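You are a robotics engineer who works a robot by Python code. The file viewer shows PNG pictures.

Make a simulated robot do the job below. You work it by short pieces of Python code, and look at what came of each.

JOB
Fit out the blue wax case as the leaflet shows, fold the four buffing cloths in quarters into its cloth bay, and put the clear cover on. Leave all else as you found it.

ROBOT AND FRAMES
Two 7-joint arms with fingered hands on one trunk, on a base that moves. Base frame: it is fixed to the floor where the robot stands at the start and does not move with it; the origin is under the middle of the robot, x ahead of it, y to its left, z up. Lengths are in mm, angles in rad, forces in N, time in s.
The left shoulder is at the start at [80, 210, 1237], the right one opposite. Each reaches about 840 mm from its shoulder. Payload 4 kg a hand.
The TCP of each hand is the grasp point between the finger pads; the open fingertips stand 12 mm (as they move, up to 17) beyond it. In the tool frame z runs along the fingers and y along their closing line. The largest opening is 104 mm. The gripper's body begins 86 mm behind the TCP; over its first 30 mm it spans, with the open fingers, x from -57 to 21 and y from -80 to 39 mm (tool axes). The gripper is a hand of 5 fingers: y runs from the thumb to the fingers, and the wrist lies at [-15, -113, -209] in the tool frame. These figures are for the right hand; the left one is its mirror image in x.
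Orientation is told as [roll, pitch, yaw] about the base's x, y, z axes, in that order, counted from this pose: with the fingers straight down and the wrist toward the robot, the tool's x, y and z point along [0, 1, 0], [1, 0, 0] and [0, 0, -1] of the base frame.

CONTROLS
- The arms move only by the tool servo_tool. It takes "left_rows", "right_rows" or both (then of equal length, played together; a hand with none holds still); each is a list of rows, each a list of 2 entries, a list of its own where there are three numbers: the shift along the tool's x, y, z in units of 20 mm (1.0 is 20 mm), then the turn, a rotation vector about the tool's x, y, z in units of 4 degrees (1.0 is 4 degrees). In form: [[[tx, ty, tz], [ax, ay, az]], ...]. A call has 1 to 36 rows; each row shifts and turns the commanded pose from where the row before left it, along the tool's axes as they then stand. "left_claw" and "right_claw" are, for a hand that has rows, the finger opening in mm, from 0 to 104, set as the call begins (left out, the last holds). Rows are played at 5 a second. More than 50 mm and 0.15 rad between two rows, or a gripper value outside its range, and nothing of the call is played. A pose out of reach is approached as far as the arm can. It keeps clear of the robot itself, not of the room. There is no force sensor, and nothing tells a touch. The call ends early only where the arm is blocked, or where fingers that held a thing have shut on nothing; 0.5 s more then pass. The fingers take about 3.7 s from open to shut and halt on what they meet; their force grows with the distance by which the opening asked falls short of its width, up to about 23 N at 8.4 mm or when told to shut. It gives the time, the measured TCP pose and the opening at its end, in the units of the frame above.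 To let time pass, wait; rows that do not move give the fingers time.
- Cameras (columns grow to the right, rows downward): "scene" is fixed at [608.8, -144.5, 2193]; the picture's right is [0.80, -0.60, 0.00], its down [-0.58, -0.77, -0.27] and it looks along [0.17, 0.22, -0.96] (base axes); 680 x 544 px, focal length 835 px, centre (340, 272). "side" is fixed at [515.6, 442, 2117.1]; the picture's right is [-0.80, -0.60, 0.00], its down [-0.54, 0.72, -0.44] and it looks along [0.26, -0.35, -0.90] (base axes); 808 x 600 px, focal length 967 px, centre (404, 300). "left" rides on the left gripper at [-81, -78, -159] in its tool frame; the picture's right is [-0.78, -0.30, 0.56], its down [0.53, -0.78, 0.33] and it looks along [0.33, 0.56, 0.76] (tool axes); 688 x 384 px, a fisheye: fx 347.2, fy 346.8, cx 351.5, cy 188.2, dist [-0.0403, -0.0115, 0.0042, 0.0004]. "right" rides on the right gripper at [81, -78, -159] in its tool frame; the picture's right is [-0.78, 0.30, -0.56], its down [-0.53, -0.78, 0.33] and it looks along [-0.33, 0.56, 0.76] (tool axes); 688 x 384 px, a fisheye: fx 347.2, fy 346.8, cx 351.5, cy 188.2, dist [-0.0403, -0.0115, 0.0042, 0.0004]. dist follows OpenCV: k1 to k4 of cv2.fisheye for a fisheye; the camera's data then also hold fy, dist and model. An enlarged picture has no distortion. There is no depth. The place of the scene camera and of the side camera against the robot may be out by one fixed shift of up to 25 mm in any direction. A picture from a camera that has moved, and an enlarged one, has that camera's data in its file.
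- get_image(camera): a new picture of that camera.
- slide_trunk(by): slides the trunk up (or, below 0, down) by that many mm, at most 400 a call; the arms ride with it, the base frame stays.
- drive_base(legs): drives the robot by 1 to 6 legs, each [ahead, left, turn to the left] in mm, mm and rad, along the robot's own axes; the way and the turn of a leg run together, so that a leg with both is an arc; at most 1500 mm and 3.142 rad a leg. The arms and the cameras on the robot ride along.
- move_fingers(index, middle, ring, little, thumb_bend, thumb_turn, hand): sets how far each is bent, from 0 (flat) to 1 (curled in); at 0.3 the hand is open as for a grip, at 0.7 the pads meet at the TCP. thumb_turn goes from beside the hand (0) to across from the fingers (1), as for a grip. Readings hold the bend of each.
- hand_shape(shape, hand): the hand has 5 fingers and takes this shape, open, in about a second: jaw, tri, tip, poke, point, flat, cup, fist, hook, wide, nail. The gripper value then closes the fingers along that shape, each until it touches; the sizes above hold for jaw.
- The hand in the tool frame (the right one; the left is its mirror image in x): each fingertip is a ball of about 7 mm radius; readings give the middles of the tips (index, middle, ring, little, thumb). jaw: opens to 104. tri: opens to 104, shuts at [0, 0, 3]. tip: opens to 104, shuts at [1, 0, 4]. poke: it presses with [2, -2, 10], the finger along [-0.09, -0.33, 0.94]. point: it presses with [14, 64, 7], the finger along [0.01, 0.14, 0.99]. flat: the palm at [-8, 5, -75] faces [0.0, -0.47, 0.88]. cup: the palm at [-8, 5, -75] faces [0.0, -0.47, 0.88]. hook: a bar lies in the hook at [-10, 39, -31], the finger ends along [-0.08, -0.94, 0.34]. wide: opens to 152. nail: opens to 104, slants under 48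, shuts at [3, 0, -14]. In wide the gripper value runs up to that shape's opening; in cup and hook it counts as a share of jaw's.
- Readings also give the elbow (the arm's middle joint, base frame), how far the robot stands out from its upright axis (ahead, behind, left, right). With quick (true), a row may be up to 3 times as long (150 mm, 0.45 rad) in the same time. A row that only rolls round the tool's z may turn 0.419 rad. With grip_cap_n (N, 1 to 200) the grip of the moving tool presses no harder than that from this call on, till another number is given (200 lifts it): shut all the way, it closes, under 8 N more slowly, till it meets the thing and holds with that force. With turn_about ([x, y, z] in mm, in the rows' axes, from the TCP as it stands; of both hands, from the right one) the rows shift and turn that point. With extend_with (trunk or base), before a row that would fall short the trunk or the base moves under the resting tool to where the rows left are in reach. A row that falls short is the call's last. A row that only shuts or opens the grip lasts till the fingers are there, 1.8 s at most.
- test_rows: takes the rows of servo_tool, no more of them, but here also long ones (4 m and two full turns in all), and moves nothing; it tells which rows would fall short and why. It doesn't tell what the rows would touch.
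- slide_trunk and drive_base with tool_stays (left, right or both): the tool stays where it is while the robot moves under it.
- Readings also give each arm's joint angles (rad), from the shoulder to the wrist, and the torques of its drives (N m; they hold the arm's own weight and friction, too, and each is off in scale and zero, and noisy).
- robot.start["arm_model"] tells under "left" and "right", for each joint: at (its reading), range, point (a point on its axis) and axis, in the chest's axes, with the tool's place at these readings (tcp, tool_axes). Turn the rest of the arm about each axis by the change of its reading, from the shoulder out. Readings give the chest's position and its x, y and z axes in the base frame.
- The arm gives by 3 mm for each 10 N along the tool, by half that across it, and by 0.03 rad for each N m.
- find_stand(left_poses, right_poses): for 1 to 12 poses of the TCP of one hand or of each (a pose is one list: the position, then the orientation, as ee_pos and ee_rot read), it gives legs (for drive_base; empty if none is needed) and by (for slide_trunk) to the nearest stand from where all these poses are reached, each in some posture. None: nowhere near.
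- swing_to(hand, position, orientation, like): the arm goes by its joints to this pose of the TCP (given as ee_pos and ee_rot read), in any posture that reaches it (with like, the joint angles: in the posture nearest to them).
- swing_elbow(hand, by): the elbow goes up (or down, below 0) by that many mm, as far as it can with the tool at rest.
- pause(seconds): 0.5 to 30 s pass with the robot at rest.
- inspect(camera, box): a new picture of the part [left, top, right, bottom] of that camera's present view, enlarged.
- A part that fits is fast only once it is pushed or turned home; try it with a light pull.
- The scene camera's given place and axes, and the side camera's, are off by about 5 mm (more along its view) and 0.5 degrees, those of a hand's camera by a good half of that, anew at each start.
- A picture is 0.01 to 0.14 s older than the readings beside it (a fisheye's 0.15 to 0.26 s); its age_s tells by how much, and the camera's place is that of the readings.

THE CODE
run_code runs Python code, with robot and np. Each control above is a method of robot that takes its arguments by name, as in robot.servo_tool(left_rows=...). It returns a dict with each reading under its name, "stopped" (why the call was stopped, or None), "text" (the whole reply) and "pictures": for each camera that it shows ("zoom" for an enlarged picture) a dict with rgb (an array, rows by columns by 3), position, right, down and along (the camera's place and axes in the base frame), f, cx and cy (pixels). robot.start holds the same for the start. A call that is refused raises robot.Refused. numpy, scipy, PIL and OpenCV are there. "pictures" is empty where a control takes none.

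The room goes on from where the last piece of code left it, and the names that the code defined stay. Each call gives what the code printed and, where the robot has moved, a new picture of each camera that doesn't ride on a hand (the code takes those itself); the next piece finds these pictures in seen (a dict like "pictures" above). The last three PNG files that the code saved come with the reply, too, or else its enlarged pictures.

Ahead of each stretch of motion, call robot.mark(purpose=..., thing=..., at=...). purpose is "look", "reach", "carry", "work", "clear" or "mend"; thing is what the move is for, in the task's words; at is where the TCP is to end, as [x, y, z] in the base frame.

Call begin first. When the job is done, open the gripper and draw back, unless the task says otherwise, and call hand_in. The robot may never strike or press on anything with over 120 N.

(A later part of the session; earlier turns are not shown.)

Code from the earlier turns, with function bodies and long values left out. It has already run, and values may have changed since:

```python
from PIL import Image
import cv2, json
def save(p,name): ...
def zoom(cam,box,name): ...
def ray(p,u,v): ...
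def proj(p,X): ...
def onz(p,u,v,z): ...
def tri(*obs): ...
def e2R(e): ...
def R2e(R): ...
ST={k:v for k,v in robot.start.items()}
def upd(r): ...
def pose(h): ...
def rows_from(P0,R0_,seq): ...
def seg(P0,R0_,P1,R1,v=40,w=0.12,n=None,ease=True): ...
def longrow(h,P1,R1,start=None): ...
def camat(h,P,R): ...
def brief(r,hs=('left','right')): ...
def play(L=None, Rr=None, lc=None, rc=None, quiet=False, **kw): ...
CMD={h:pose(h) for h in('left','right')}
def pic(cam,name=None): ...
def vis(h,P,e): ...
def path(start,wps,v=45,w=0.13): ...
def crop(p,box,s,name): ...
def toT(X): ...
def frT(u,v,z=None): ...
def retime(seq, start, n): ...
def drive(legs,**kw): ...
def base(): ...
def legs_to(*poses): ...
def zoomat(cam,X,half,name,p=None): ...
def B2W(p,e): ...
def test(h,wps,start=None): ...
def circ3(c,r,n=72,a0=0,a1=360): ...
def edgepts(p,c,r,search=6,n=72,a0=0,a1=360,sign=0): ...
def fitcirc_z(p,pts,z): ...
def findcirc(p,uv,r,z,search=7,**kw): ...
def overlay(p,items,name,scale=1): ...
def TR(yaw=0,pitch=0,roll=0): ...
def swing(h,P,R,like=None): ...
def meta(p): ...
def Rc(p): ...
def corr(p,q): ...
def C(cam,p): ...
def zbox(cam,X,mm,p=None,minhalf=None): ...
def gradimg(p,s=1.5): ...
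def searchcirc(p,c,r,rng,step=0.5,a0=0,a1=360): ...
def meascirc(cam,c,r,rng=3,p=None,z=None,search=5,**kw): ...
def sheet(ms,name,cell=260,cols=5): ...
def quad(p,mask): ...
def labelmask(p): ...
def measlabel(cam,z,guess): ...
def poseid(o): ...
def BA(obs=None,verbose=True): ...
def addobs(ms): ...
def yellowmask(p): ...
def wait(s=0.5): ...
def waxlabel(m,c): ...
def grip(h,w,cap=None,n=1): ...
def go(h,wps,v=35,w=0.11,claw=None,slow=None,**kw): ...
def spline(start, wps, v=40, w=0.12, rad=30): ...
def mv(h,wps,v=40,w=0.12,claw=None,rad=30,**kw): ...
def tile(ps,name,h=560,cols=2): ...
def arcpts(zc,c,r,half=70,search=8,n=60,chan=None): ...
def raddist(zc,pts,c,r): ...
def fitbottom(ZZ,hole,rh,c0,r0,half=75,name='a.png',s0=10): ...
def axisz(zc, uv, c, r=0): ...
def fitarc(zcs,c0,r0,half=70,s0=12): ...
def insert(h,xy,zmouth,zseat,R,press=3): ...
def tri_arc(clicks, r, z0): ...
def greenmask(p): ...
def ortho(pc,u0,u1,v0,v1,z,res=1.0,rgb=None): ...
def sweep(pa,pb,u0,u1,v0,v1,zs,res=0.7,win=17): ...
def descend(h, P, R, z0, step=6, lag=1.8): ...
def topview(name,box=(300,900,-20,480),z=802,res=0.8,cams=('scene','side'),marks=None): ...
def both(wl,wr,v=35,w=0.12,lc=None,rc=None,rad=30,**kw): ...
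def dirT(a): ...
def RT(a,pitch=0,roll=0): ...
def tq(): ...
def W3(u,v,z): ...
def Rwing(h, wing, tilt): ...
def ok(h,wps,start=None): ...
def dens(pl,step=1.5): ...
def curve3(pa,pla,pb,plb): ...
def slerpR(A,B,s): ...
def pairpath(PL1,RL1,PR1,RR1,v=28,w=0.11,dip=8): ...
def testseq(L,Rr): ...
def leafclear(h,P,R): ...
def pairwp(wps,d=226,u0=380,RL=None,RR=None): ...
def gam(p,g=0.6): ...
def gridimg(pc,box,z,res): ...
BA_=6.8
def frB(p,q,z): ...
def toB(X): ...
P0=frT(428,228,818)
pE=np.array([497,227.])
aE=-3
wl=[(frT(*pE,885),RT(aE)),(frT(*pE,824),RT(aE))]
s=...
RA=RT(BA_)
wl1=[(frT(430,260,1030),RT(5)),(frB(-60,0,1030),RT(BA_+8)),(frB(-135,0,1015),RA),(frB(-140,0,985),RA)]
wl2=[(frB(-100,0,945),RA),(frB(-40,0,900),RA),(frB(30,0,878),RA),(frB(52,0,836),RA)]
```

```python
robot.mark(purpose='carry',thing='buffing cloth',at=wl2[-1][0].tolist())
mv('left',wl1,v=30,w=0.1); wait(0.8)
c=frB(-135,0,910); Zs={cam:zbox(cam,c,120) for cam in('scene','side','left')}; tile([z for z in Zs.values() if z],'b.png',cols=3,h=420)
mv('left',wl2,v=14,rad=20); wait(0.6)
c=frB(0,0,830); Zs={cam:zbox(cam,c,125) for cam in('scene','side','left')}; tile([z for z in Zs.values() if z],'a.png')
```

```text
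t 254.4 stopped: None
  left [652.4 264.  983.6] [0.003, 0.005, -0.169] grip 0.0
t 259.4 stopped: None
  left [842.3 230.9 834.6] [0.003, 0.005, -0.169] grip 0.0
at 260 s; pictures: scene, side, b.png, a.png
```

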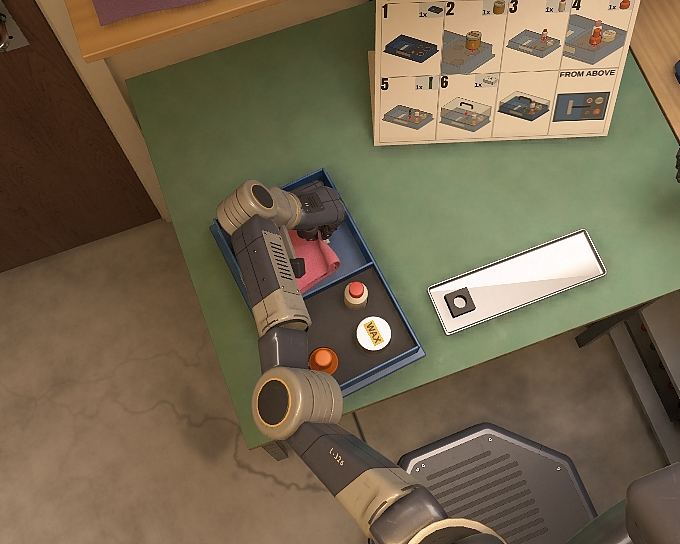

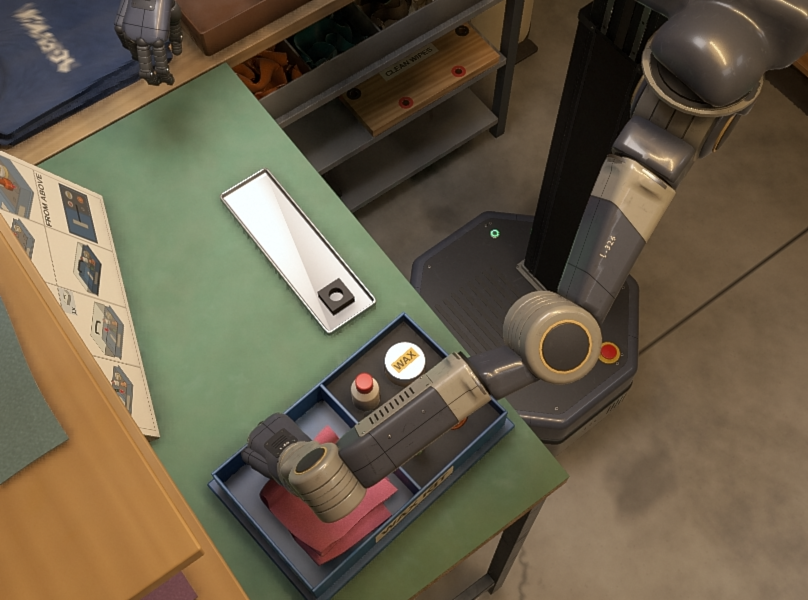

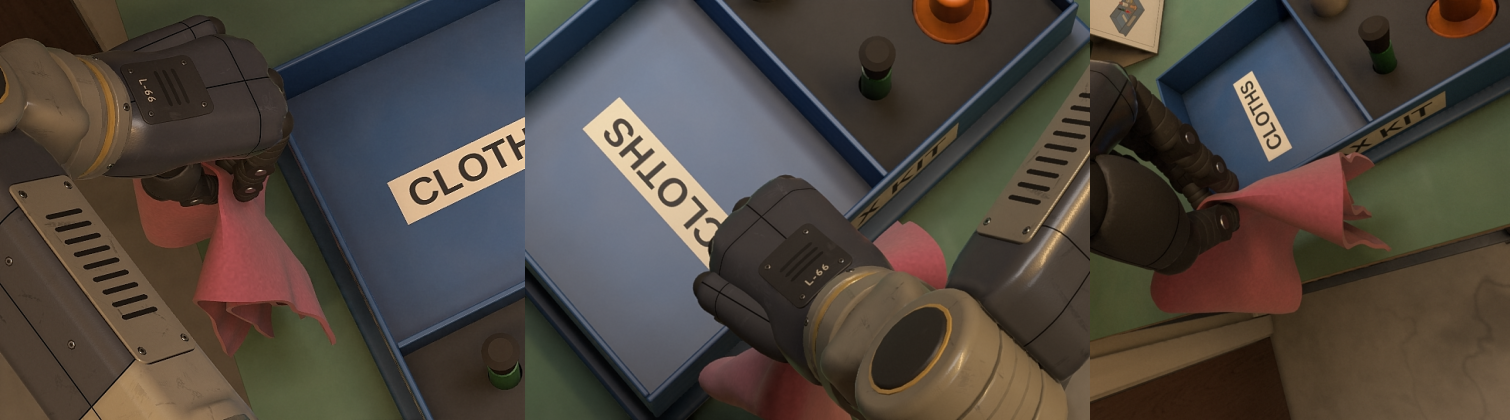

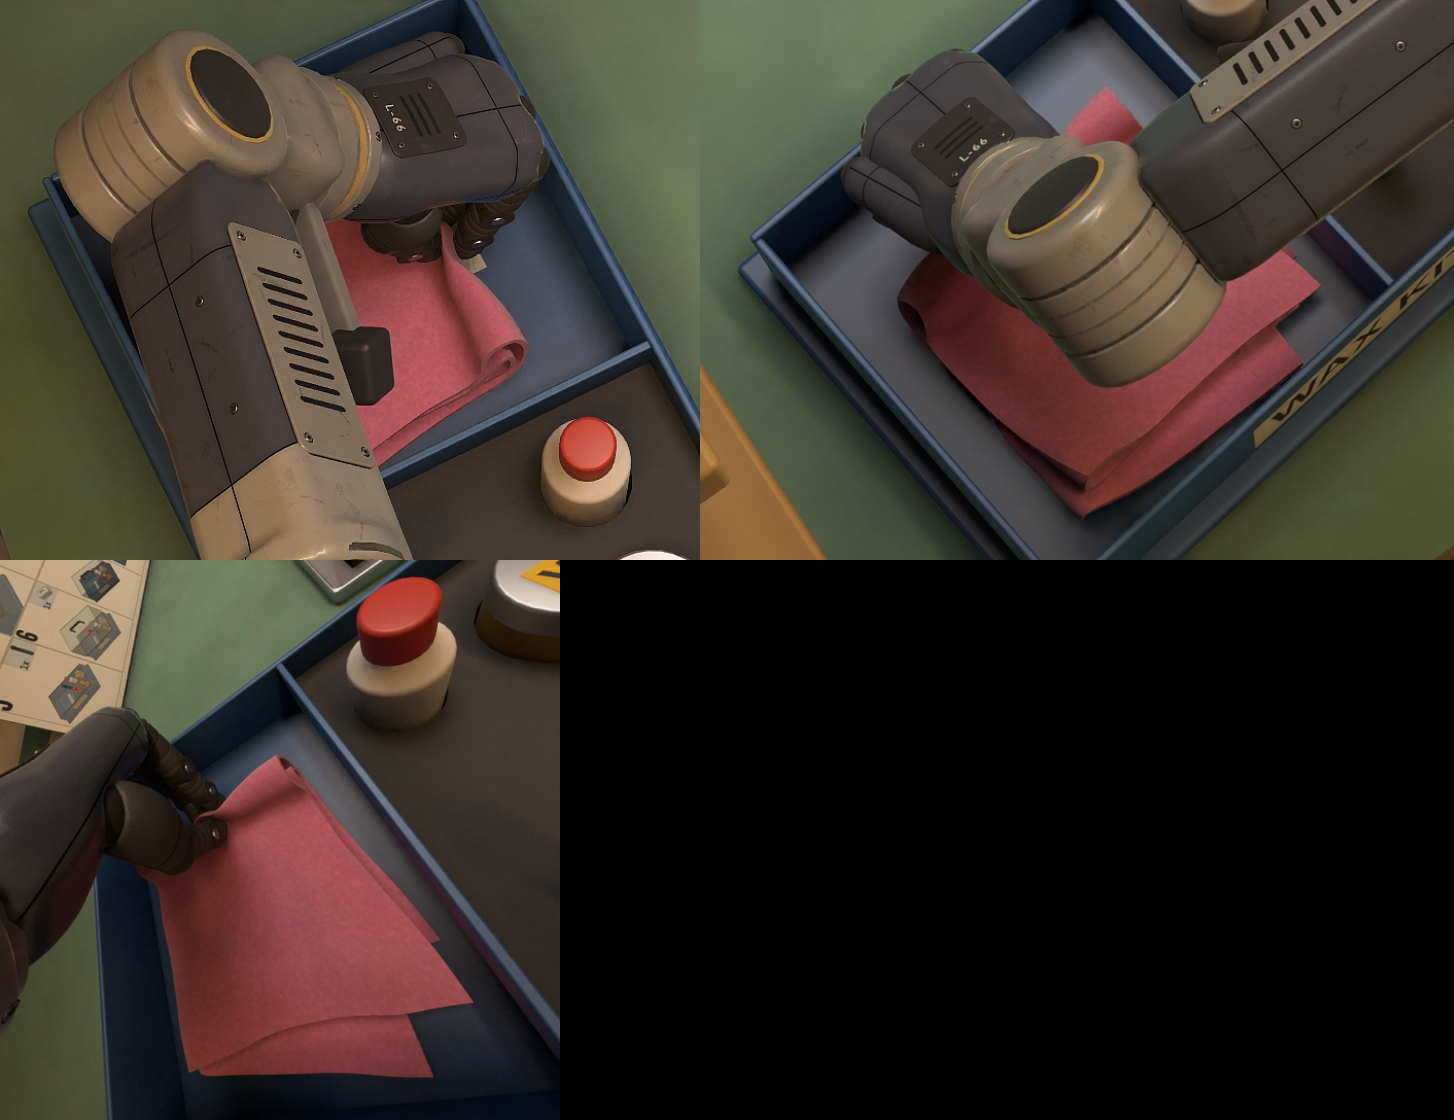

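```python
robot.mark(purpose='clear',thing='buffing cloth',at=frT(330,120,1020).tolist())
play([(frB(57,0,836),RA),(frB(60,0,838),RA)],None,quiet=True)
play([(frB(60,0,839),RA),(frB(61,0,841),RA),(frB(62,0,844),RA),(frB(62,0,850),RA)],None,lc=30)
mv('left',[(frB(62,0,920),RA),(frT(380,130,1040),RT(60))],v=32,claw=40); wait()
def bayview(name,z=820,res=0.36):
    ims=[]; out={}
    for cam in('scene','side'):
        zc=C(cam,zbox(cam,frB(0,0,z),135)); out[cam]=zc
        ps=np.arange(-125,125,res); qs=np.arange(120,-120,-res); Pg,Qg=np.meshgrid(ps,qs)
        o=frB(0,0,z); X=o+Pg[...,None]*(frB(1,0,z)-o)+Qg[...,None]*(frB(0,1,z)-o)
        uv=proj(zc,X.reshape(-1,3)).reshape(*Pg.shape,2).astype(np.float32)
        im=cv2.remap(gam(zc,0.75),uv[...,0]-.5,uv[...,1]-.5,cv2.INTER_LINEAR)
        for p in range(-100,101,25):
            for q in range(-100,101,25): cv2.drawMarker(im,(int((p+125)/res),int((120-q)/res)),(255,255,255),cv2.MARKER_CROSS,5,1)
            cv2.putText(im,str(p),(int((p+125)/res)-12,im.shape[0]-4),cv2.FONT_HERSHEY_SIMPLEX,0.38,(255,255,0),1)
            cv2.putText(im,str(p),(2,int((120-p)/res)+4),cv2.FONT_HERSHEY_SIMPLEX,0.38,(255,255,0),1)
        ims.append(im)
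    Image.fromarray(np.hstack(ims)).save(name); return out
BV=bayview('a.png'); z=zbox('left',frB(0,0,820),120)
if z: save(z,'b.png')
```

```text
t 262.9 stopped: None
  left [851.3 229.8 847.7] [0.002, 0.002, -0.171] grip 30.4
t 266.1 stopped: None
  left [ 934.8   33.  1037.8] [0.002, -0.004, 0.756] grip 40.1
at 267 s; pictures: scene, side, a.png, b.png
```

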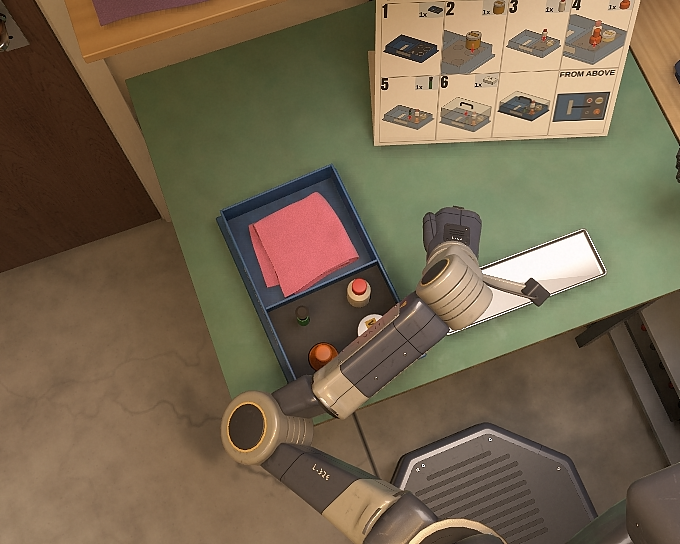

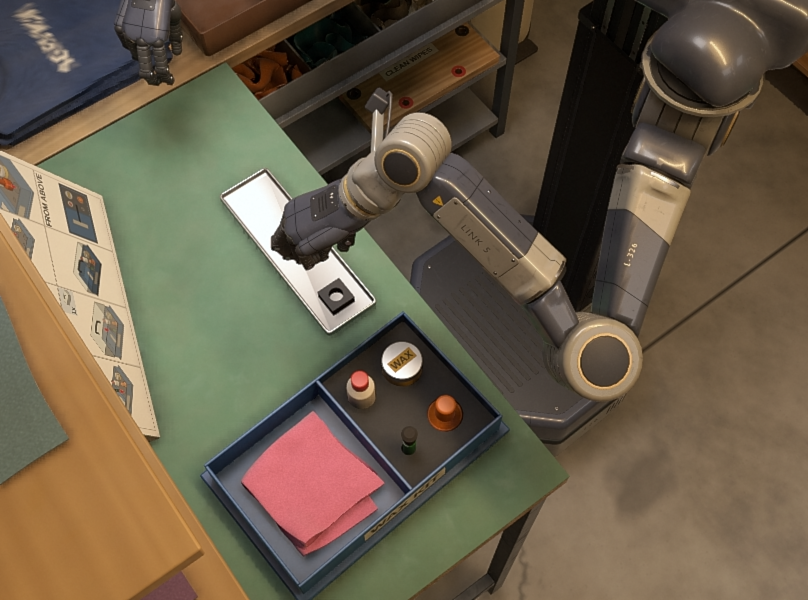

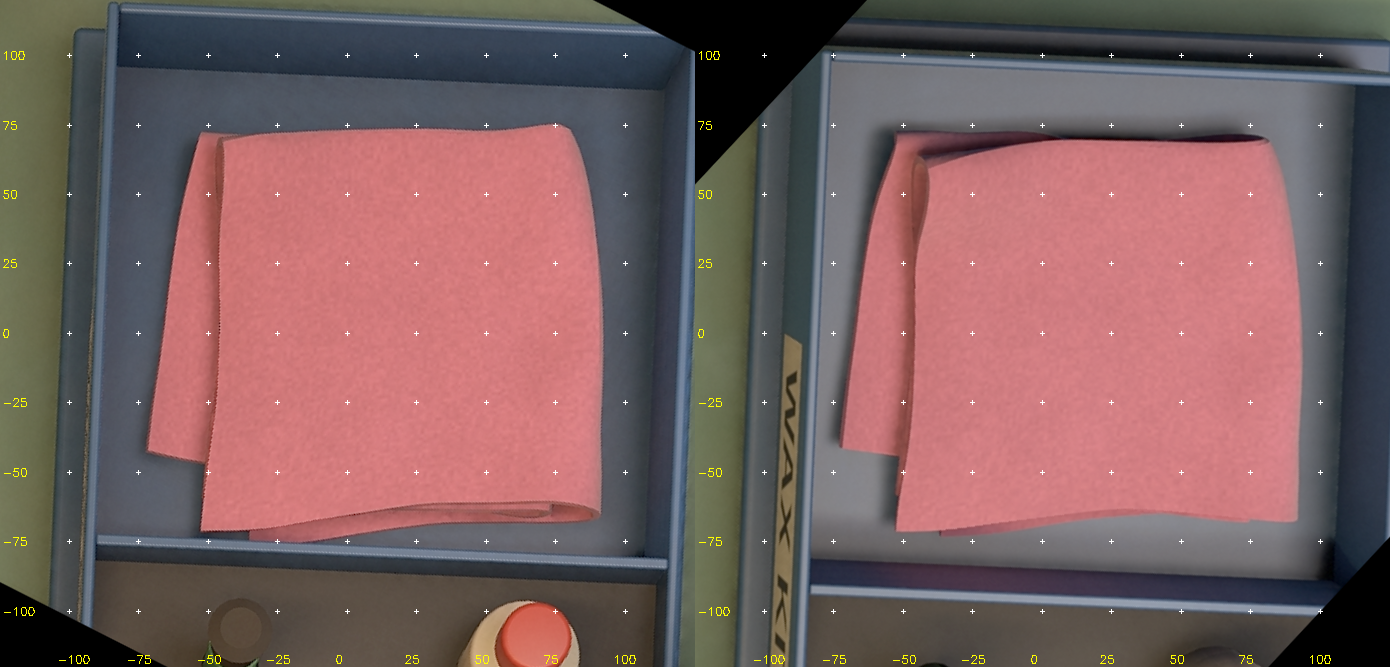

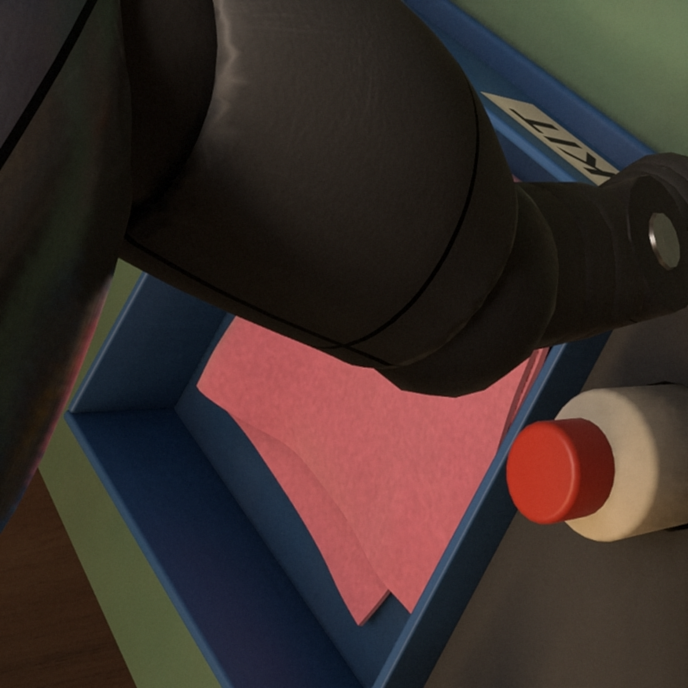

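```python
ps=pic('scene','s.png'); pd=pic('side','d.png')
```

```text
at 267 s; pictures: s.png, d.png
```

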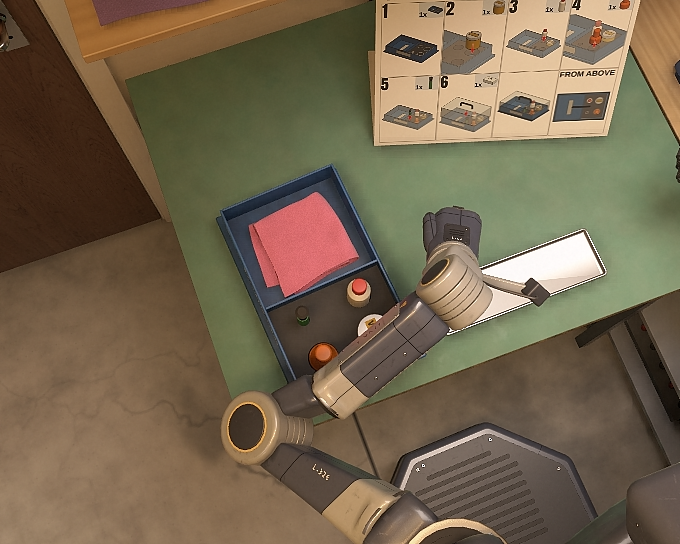

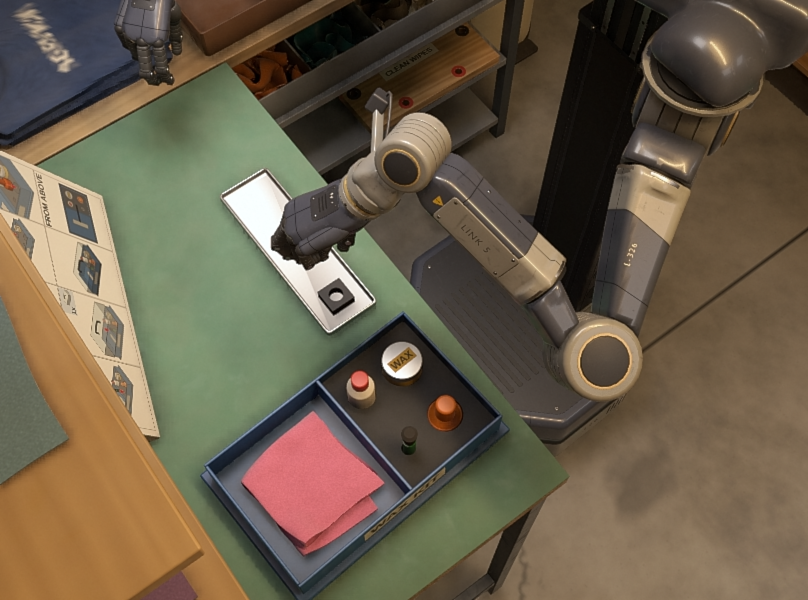

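```python
o=topview('t.png',box=(60,340,20,420),z=861,res=0.45)
o2=bayview('b.png',z=818)
```

```text
at 267 s; pictures: t.png, b.png
```

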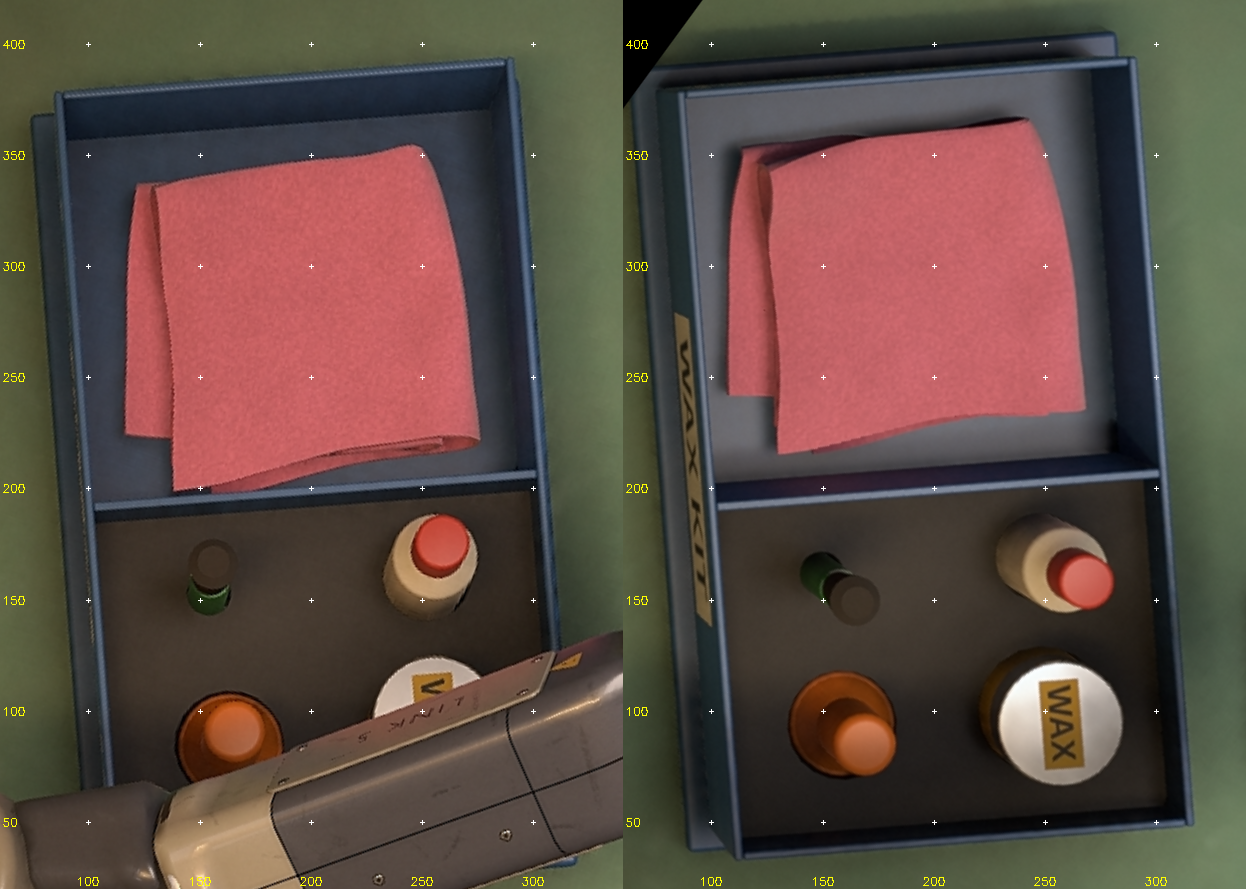

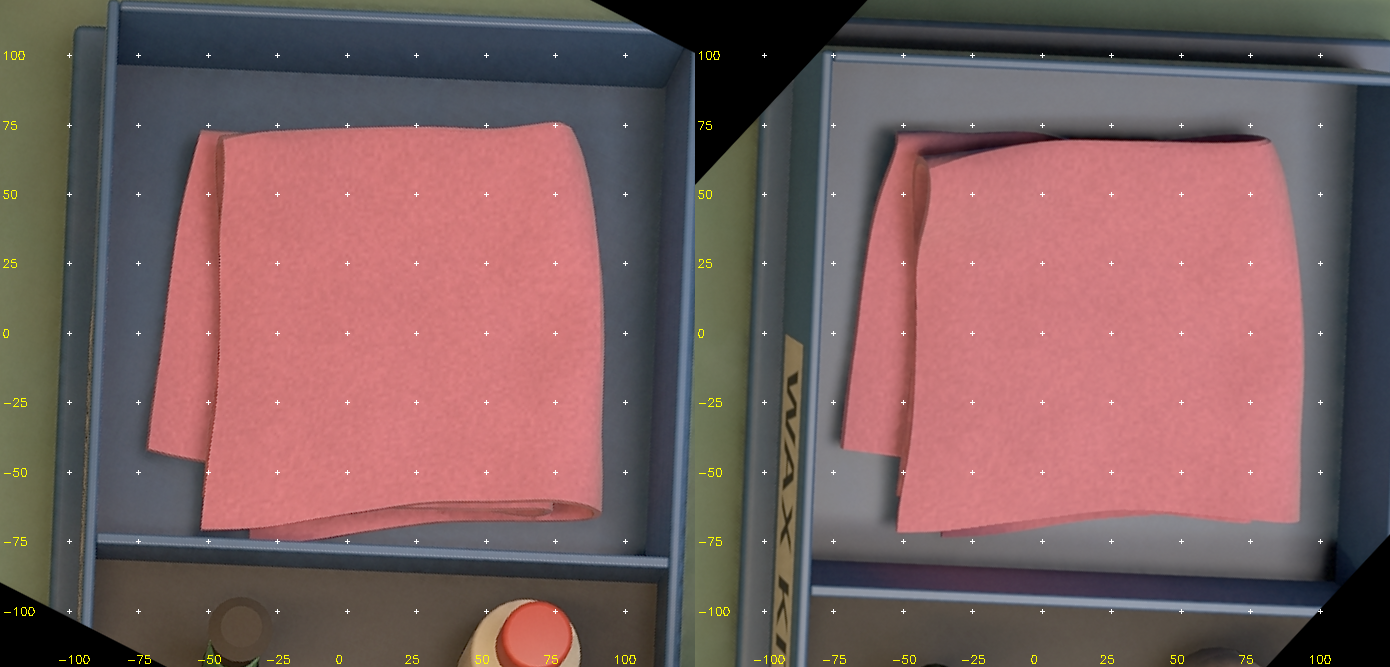

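```python
BC=np.array([195.,292.]); BA_=4.4
ims=[]
for cam in('scene','side','left'):
    z_=zbox(cam,frB(-30,-50,820),70)
    if z_ is not None: ims.append(gam(z_,0.7))
print(len(ims),[i.shape for i in ims])
Image.fromarray(ims[0]).save('a.png'); Image.fromarray(ims[1]).save('b.png')
if len(ims)>2: Image.fromarray(ims[2]).save('c.png')
```

```text
3 [(544, 680, 3), (600, 808, 3), (688, 688, 3)]
at 267 s; pictures: a.png, b.png, c.png
```

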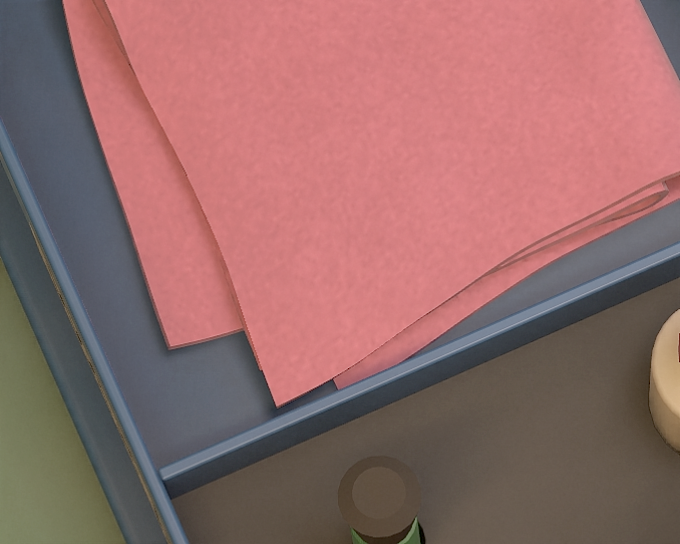

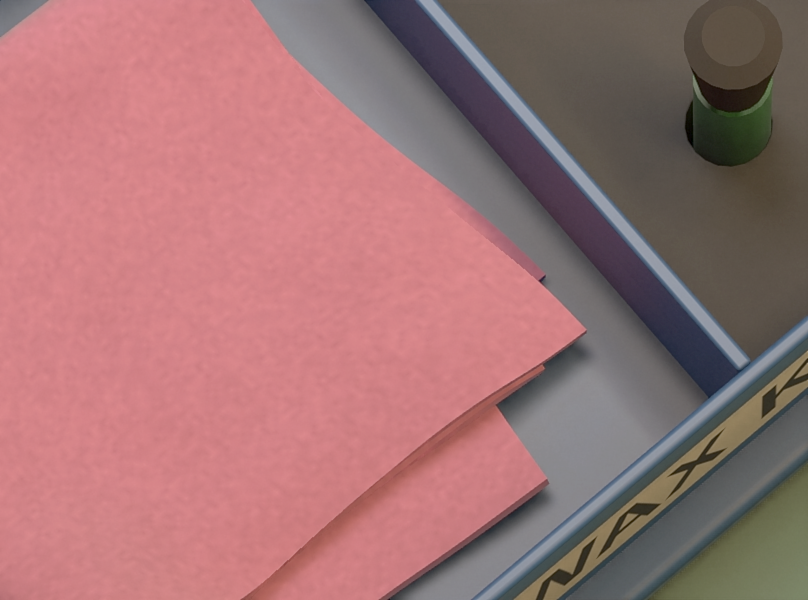

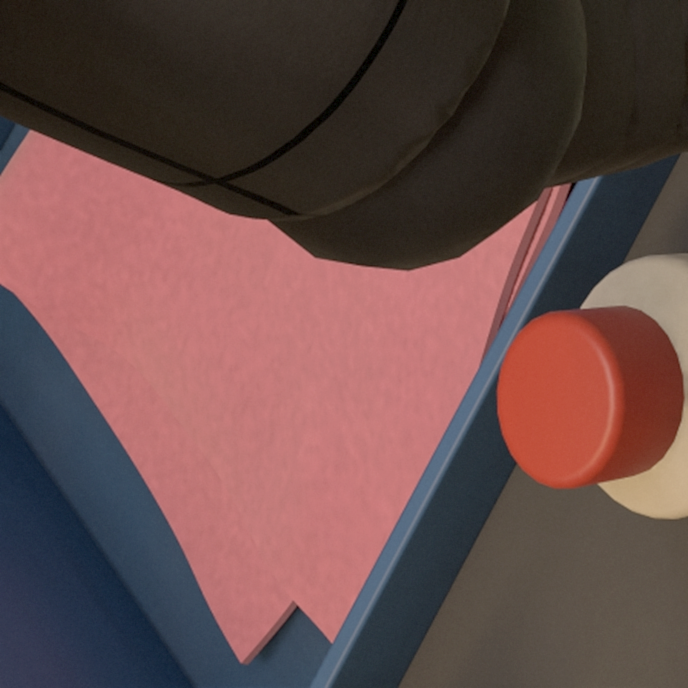

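```python
pr=pic('right','r.png')
print(ST['text'][:1500] if 'text' in ST else ST.keys())
```

```text
t: 0.0
left_ee_pos: [448.4, 314.6, 977.1]
left_ee_rot: [0.0, 0.0, 0.0]
left_grip_width: 103.7
left_shape: jaw
left_bend: [0.3, 0.3, 0.3, 0.3, 0.3, 0.97]
left_fingertips: [[-6.5, 58.0, 2.7], [11.1, 58.6, 4.7], [27.4, 60.2, -0.1], [43.1, 57.0, -19.0], [-0.1, -59.2, 2.4]]
left_joint angles: [0.401, 0.382, 0.049, 2.026, 0.255, -1.805, -0.314]
left_joint torques: [0.08, 8.87, 0.11, 4.74, 0.37, 0.75, 0.12]
left_elbow: [166.0, 246.0, 951.0]
right_ee_pos: [467.2, -158.2, 1030.5]
right_ee_rot: [0.0, 0.002, 0.0]
right_grip_width: 103.7
right_shape: jaw
right_bend: [0.3, 0.3, 0.3, 0.3, 0.3, 0.97]
right_fingertips: [[6.3, 58.2, 3.3], [-10.8, 59.4, 4.7], [-27.4, 59.2, 0.3], [-42.7, 57.6, -18.8], [-0.3, -58.8, 1.7]]
right_joint angles: [0.805, 1.079, -1.223, 2.063, 0.681, -1.716, 0.897]
right_joint torques: [-0.69, 12.3, 4.2, 3.05, -0.36, 0.42, 0.07]
right_elbow: [248.0, -411.0, 1089.0]
trunk travel left (down, up): [-612.0, 228.0]
robot x, y, heading: [1.9, 0.2, 0.002]
stands out: [540.0, 270.0, 380.0, 480.0]
chest position: [2.8, -0.1, 1236.7]
chest axes: [[1.0, 0.0, -0.0023], [0.0, 1.0, 0.0001], [0.0023, -0.0001, 1.0]]
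at 267 s; pictures: r.png
```

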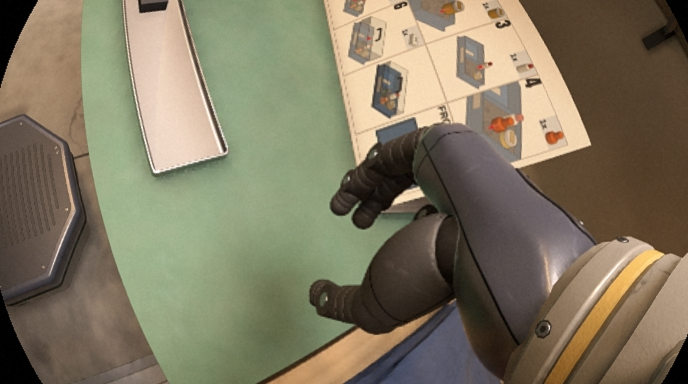

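```python
print(toT(pose('right')[0]), ST['right_joint angles'], ST['right_elbow'])
for yaw in(-0.6,-0.9,-1.2,-1.5):
    print(yaw, ok('right',[(frT(930,-80,990),TR(yaw*0.7)),(frT(1005,-207,960),TR(yaw))]), ok('right',[(frT(930,-80,990),TR(yaw*0.7)),(frT(1005,-207,960),TR(yaw)),(frT(1005,-207,820),TR(yaw))]), ok('right',[(frT(930,-80,990),TR(yaw*0.7)),(frT(1005,-207,960),TR(yaw)),(frT(1005,-207,1100),TR(yaw))]))
import glob,os
print(sorted(glob.glob('*.png'),key=os.path.getmtime)[-80:])
```

```text
[800.85 119.69 979.9 ] [1.309, 0.806, -0.745, 1.569, 1.176, -1.735, -0.845] [1253.0, -401.0, 1018.0]
-0.6 True True False
-0.9 True True False
-1.2 True True False
-1.5 True True True
['leaf.png', 'l.png', 's.png', 'd.png', 't.png', 'a.png', 'b.png', 'c.png', 'r.png']
at 267 s; pictures: scene, side
```

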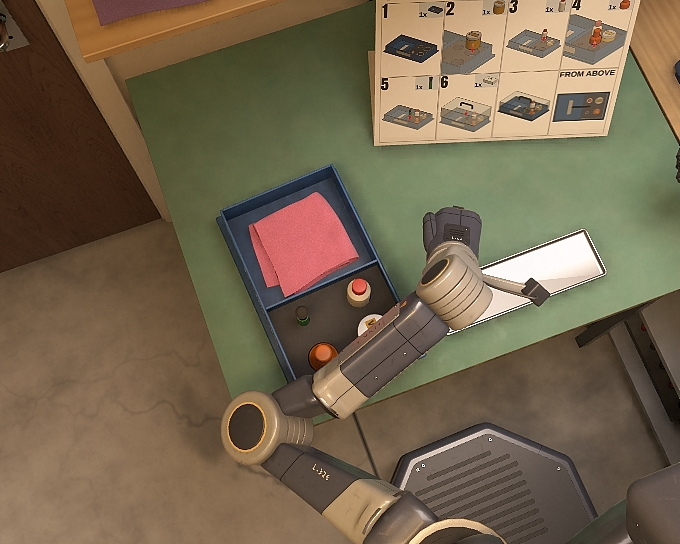

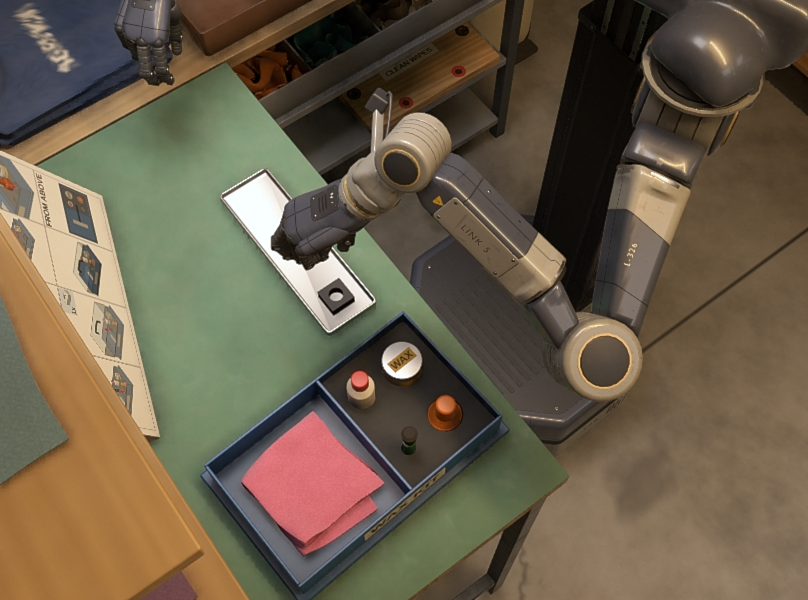

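```python
robot.mark(purpose='reach',thing='yellow buffing cloth',at=frT(1000,-207,860).tolist())
mv('right',[(frT(965,-130,985),TR(-1.1))],v=40,w=0.13,claw=55)
wait(0.5)
pA=pic('right','r.png')
zA=zbox('right',frT(1005,-207,840),130); save(zA,'a.png')
```

```text
t 270.0 stopped: None
  right [1419.5 -383.4  986.6] [0.002, -0.003, 0.183] grip 53.8
at 271 s; pictures: scene, side, r.png, a.png
```

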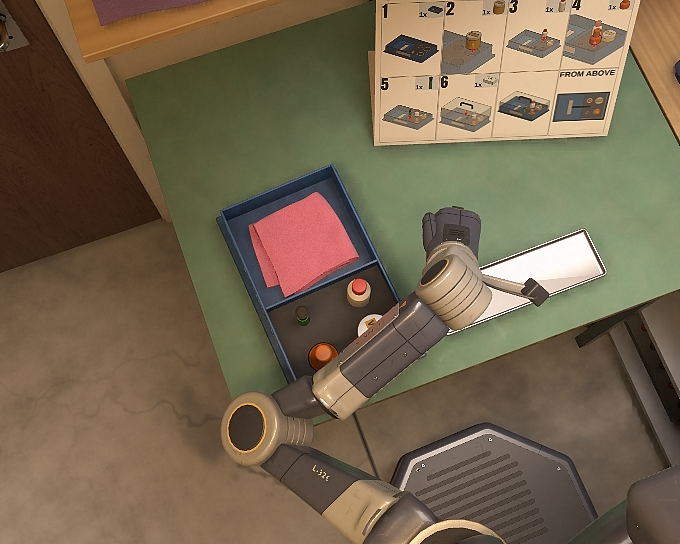

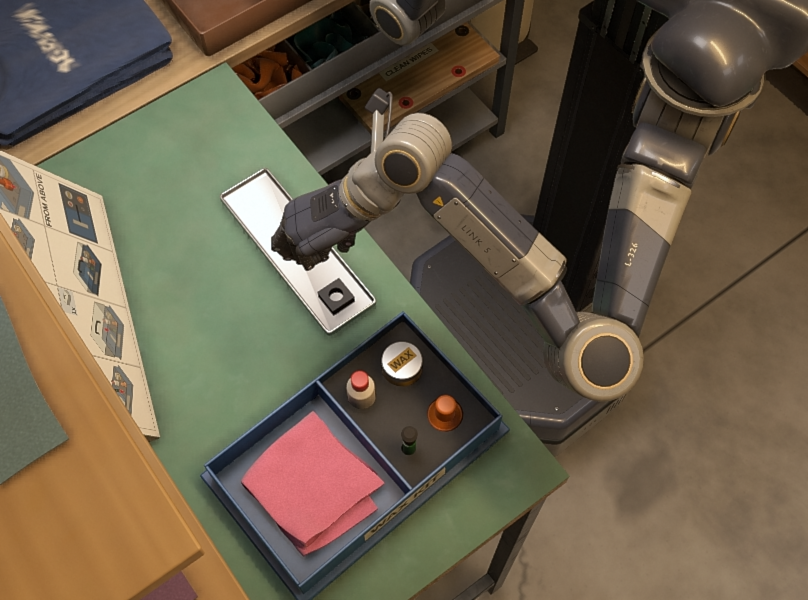

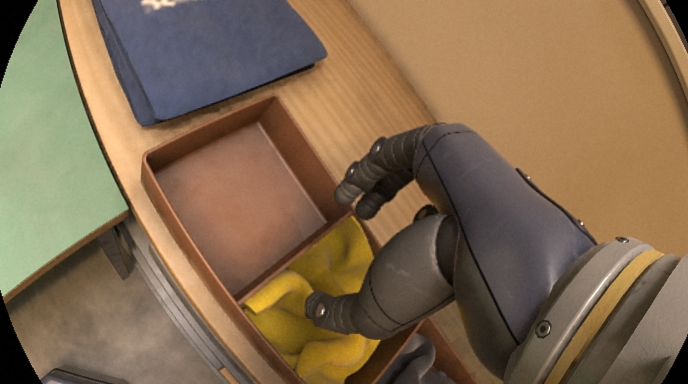

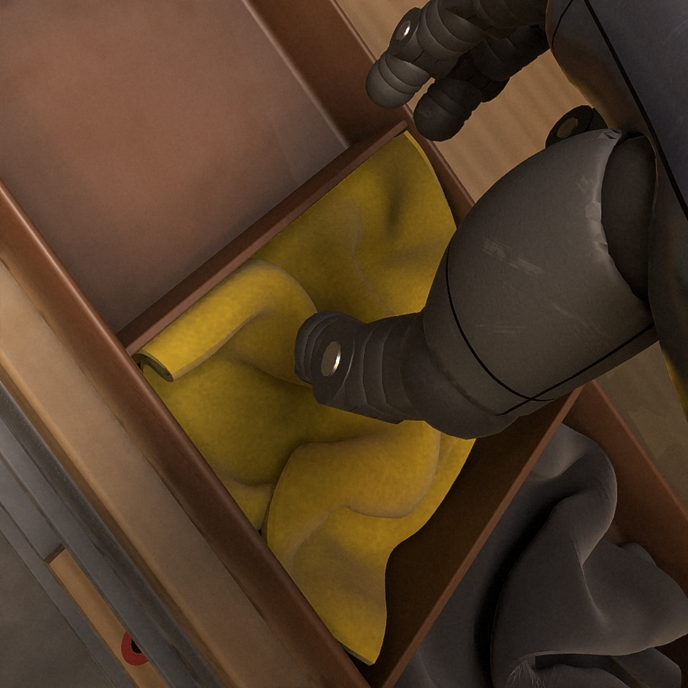

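```python
zA=C('right',zA)
mv('right',[(frT(1030,-235,955),TR(-1.3))],v=35,w=0.12)
wait(0.5)
pB=pic('right','r.png')
zB=zbox('right',frT(1005,-207,840),130); save(zB,'a.png'); zB=C('right',zB)
zs=np.arange(800,875,1.5)
Hh_,Sc=sweep(zA,zB,915,1095,-295,-120,zs,res=0.5,win=19)
oB=ortho(zB,915,1095,-295,-120,840,0.5)
hm=cv2.applyColorMap(np.clip((Hh_-800)/75*255,0,255).astype(np.uint8),cv2.COLORMAP_JET)[...,::-1].copy(); hm[Sc<0.45]=0
im=np.hstack([gam({'rgb':oB},0.7),hm]); im=cv2.resize(im,None,fx=2,fy=2)
Image.fromarray(im).save('b.png')
```

```text
t 272.0 stopped: None
  right [1451.4 -502.8  956.9] [0.003, 0.002, -0.021] grip 53.8
at 273 s; pictures: scene, side, r.png, a.png, b.png
```

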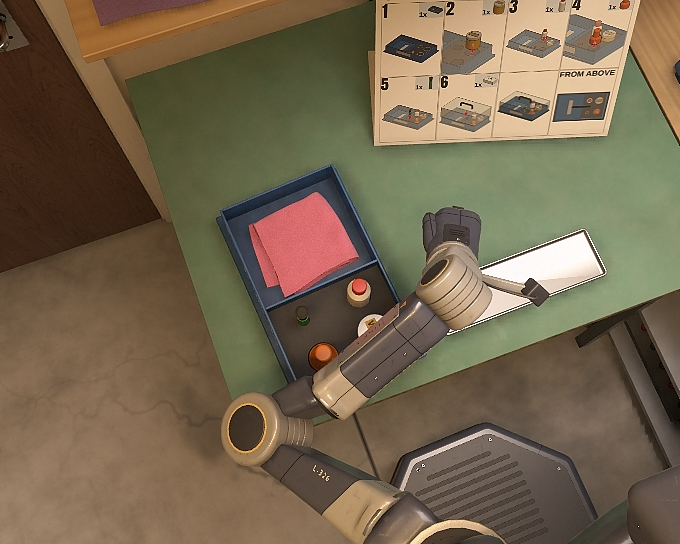

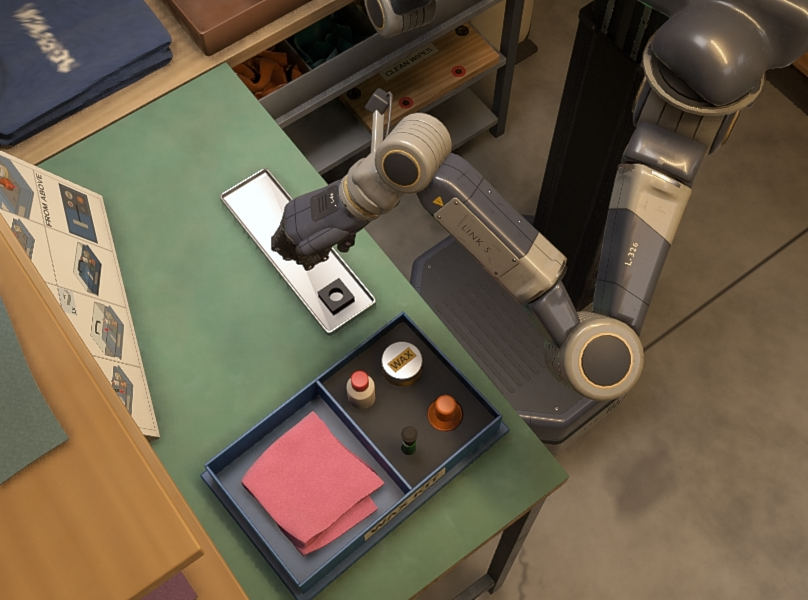

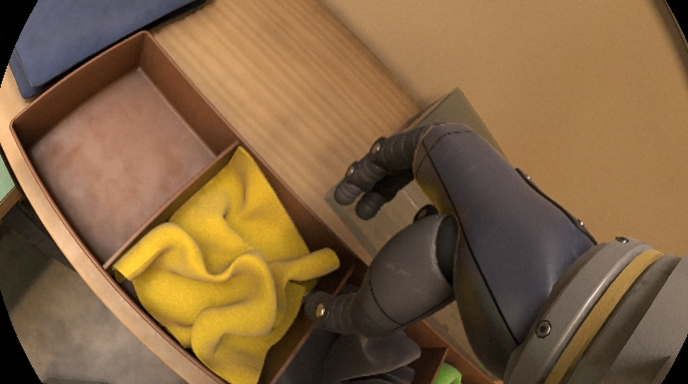

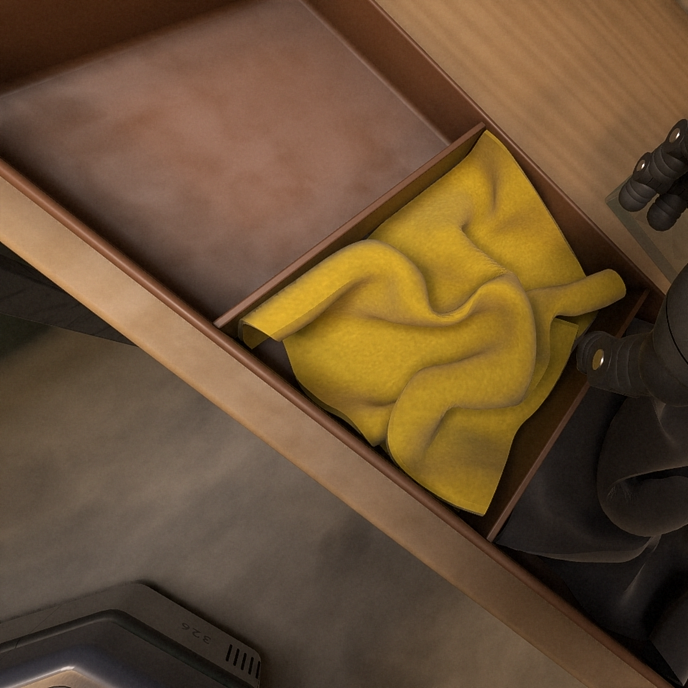

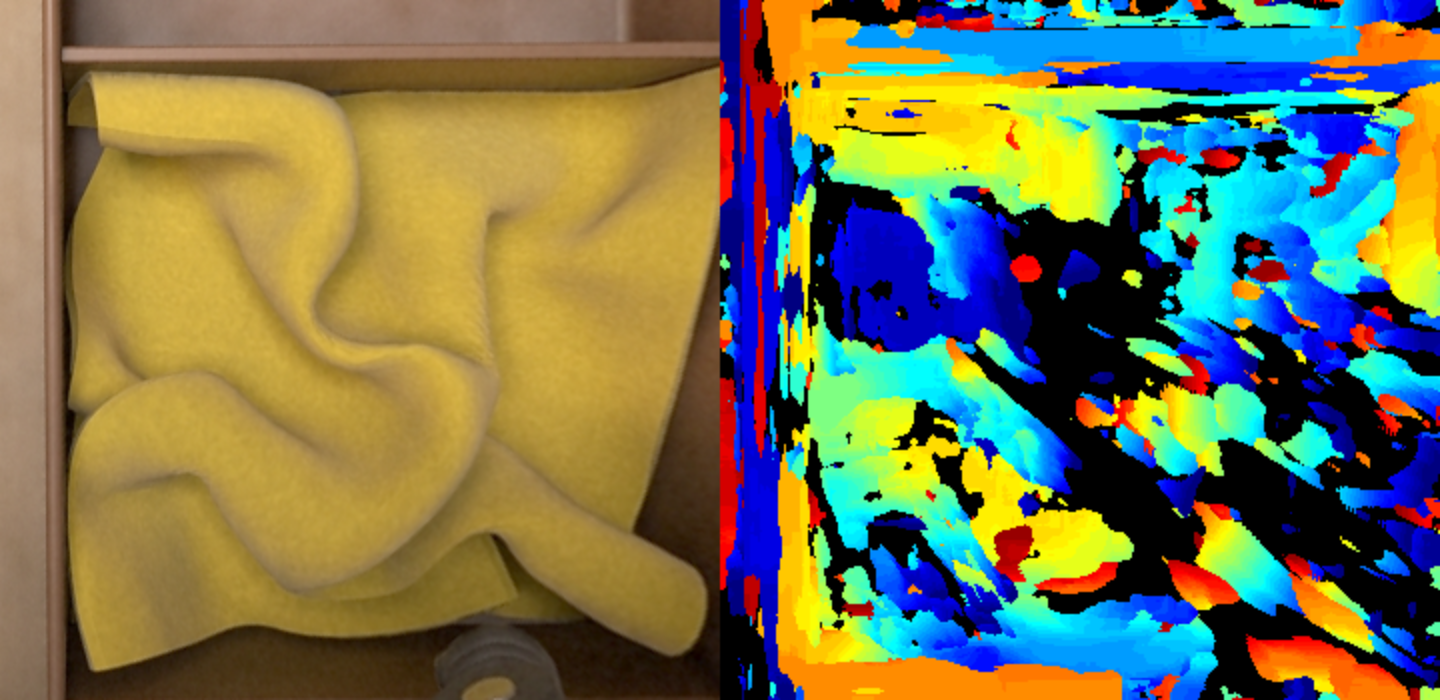

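```python
z1=zbox('right',frT(1050,-255,845),45); z2=zbox('right',frT(955,-160,845),45); z3=zbox('right',frT(1005,-207,840),85)
Image.fromarray(gam(z1,0.7)).save('a.png'); Image.fromarray(gam(z2,0.7)).save('b.png'); Image.fromarray(gam(z3,0.7)).save('c.png')
```

```text
at 273 s; pictures: a.png, b.png, c.png
```

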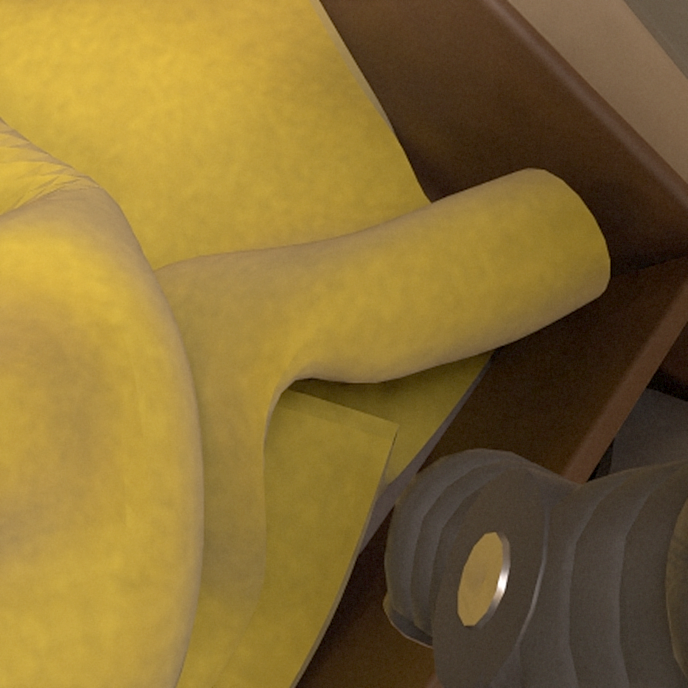

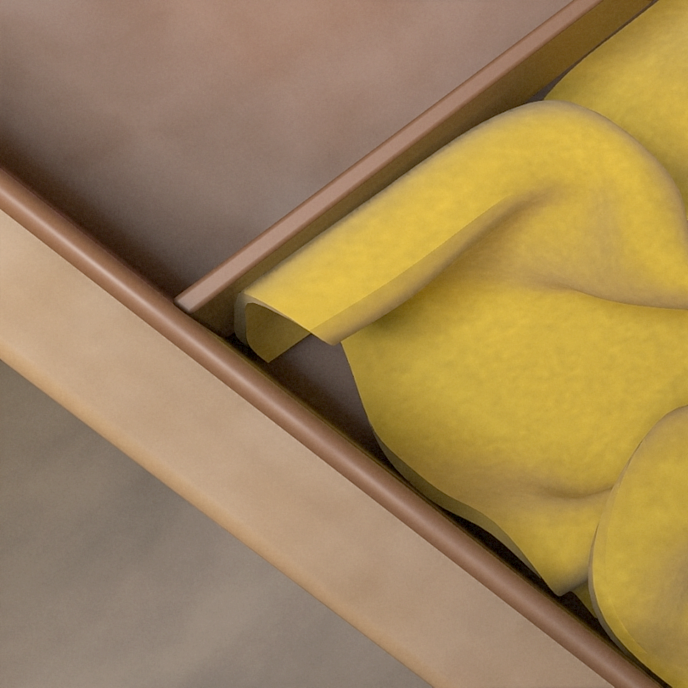

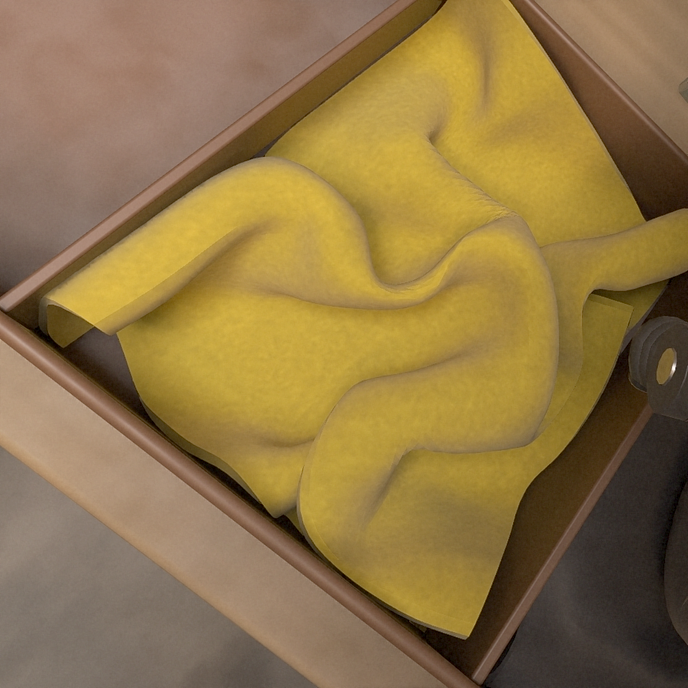

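```python
zT=C('right',z1); z3c=C('right',z3)
print(ok('right',[(frT(1052,-250,920),RT(55)),(frT(1052,-250,840),RT(55)),(frT(1030,-230,980),RT(45))]))
robot.mark(purpose='reach',thing='yellow buffing cloth',at=frT(1052,-250,850).tolist())
mv('right',[(frT(1052,-250,922),RT(55))],v=25,w=0.13,claw=45)
wait(0.5)
pC=pic('right','r.png')
zC=zbox('right',frT(1040,-245,845),60); Image.fromarray(gam(zC,0.7)).save('a.png'); zC=C('right',zC)
zs=np.arange(800,880,1.5)
Hh_,Sc=sweep(z3c,zC,980,1095,-295,-190,zs,res=0.35,win=25)
Hh2,Sc2=sweep(zT,zC,980,1095,-295,-190,zs,res=0.35,win=25)
oB=ortho(zC,980,1095,-295,-190,850,0.35)
def cm(H_,S_,lo=800,hi=880):
    hm=cv2.applyColorMap(np.clip((H_-lo)/(hi-lo)*255,0,255).astype(np.uint8),cv2.COLORMAP_JET)[...,::-1].copy(); hm[S_<0.45]=0; return hm
im=np.hstack([gam({'rgb':oB},0.7),cm(Hh_,Sc),cm(Hh2,Sc2)]); im=cv2.resize(im,None,fx=1.5,fy=1.5)
Image.fromarray(im).save('b.png')
```

```text
True
t 274.4 stopped: None
  right [1468.7 -523.1  923.7] [0.002, 0.005, 0.665] grip 44.3
at 275 s; pictures: scene, side, r.png, a.png, b.png
```

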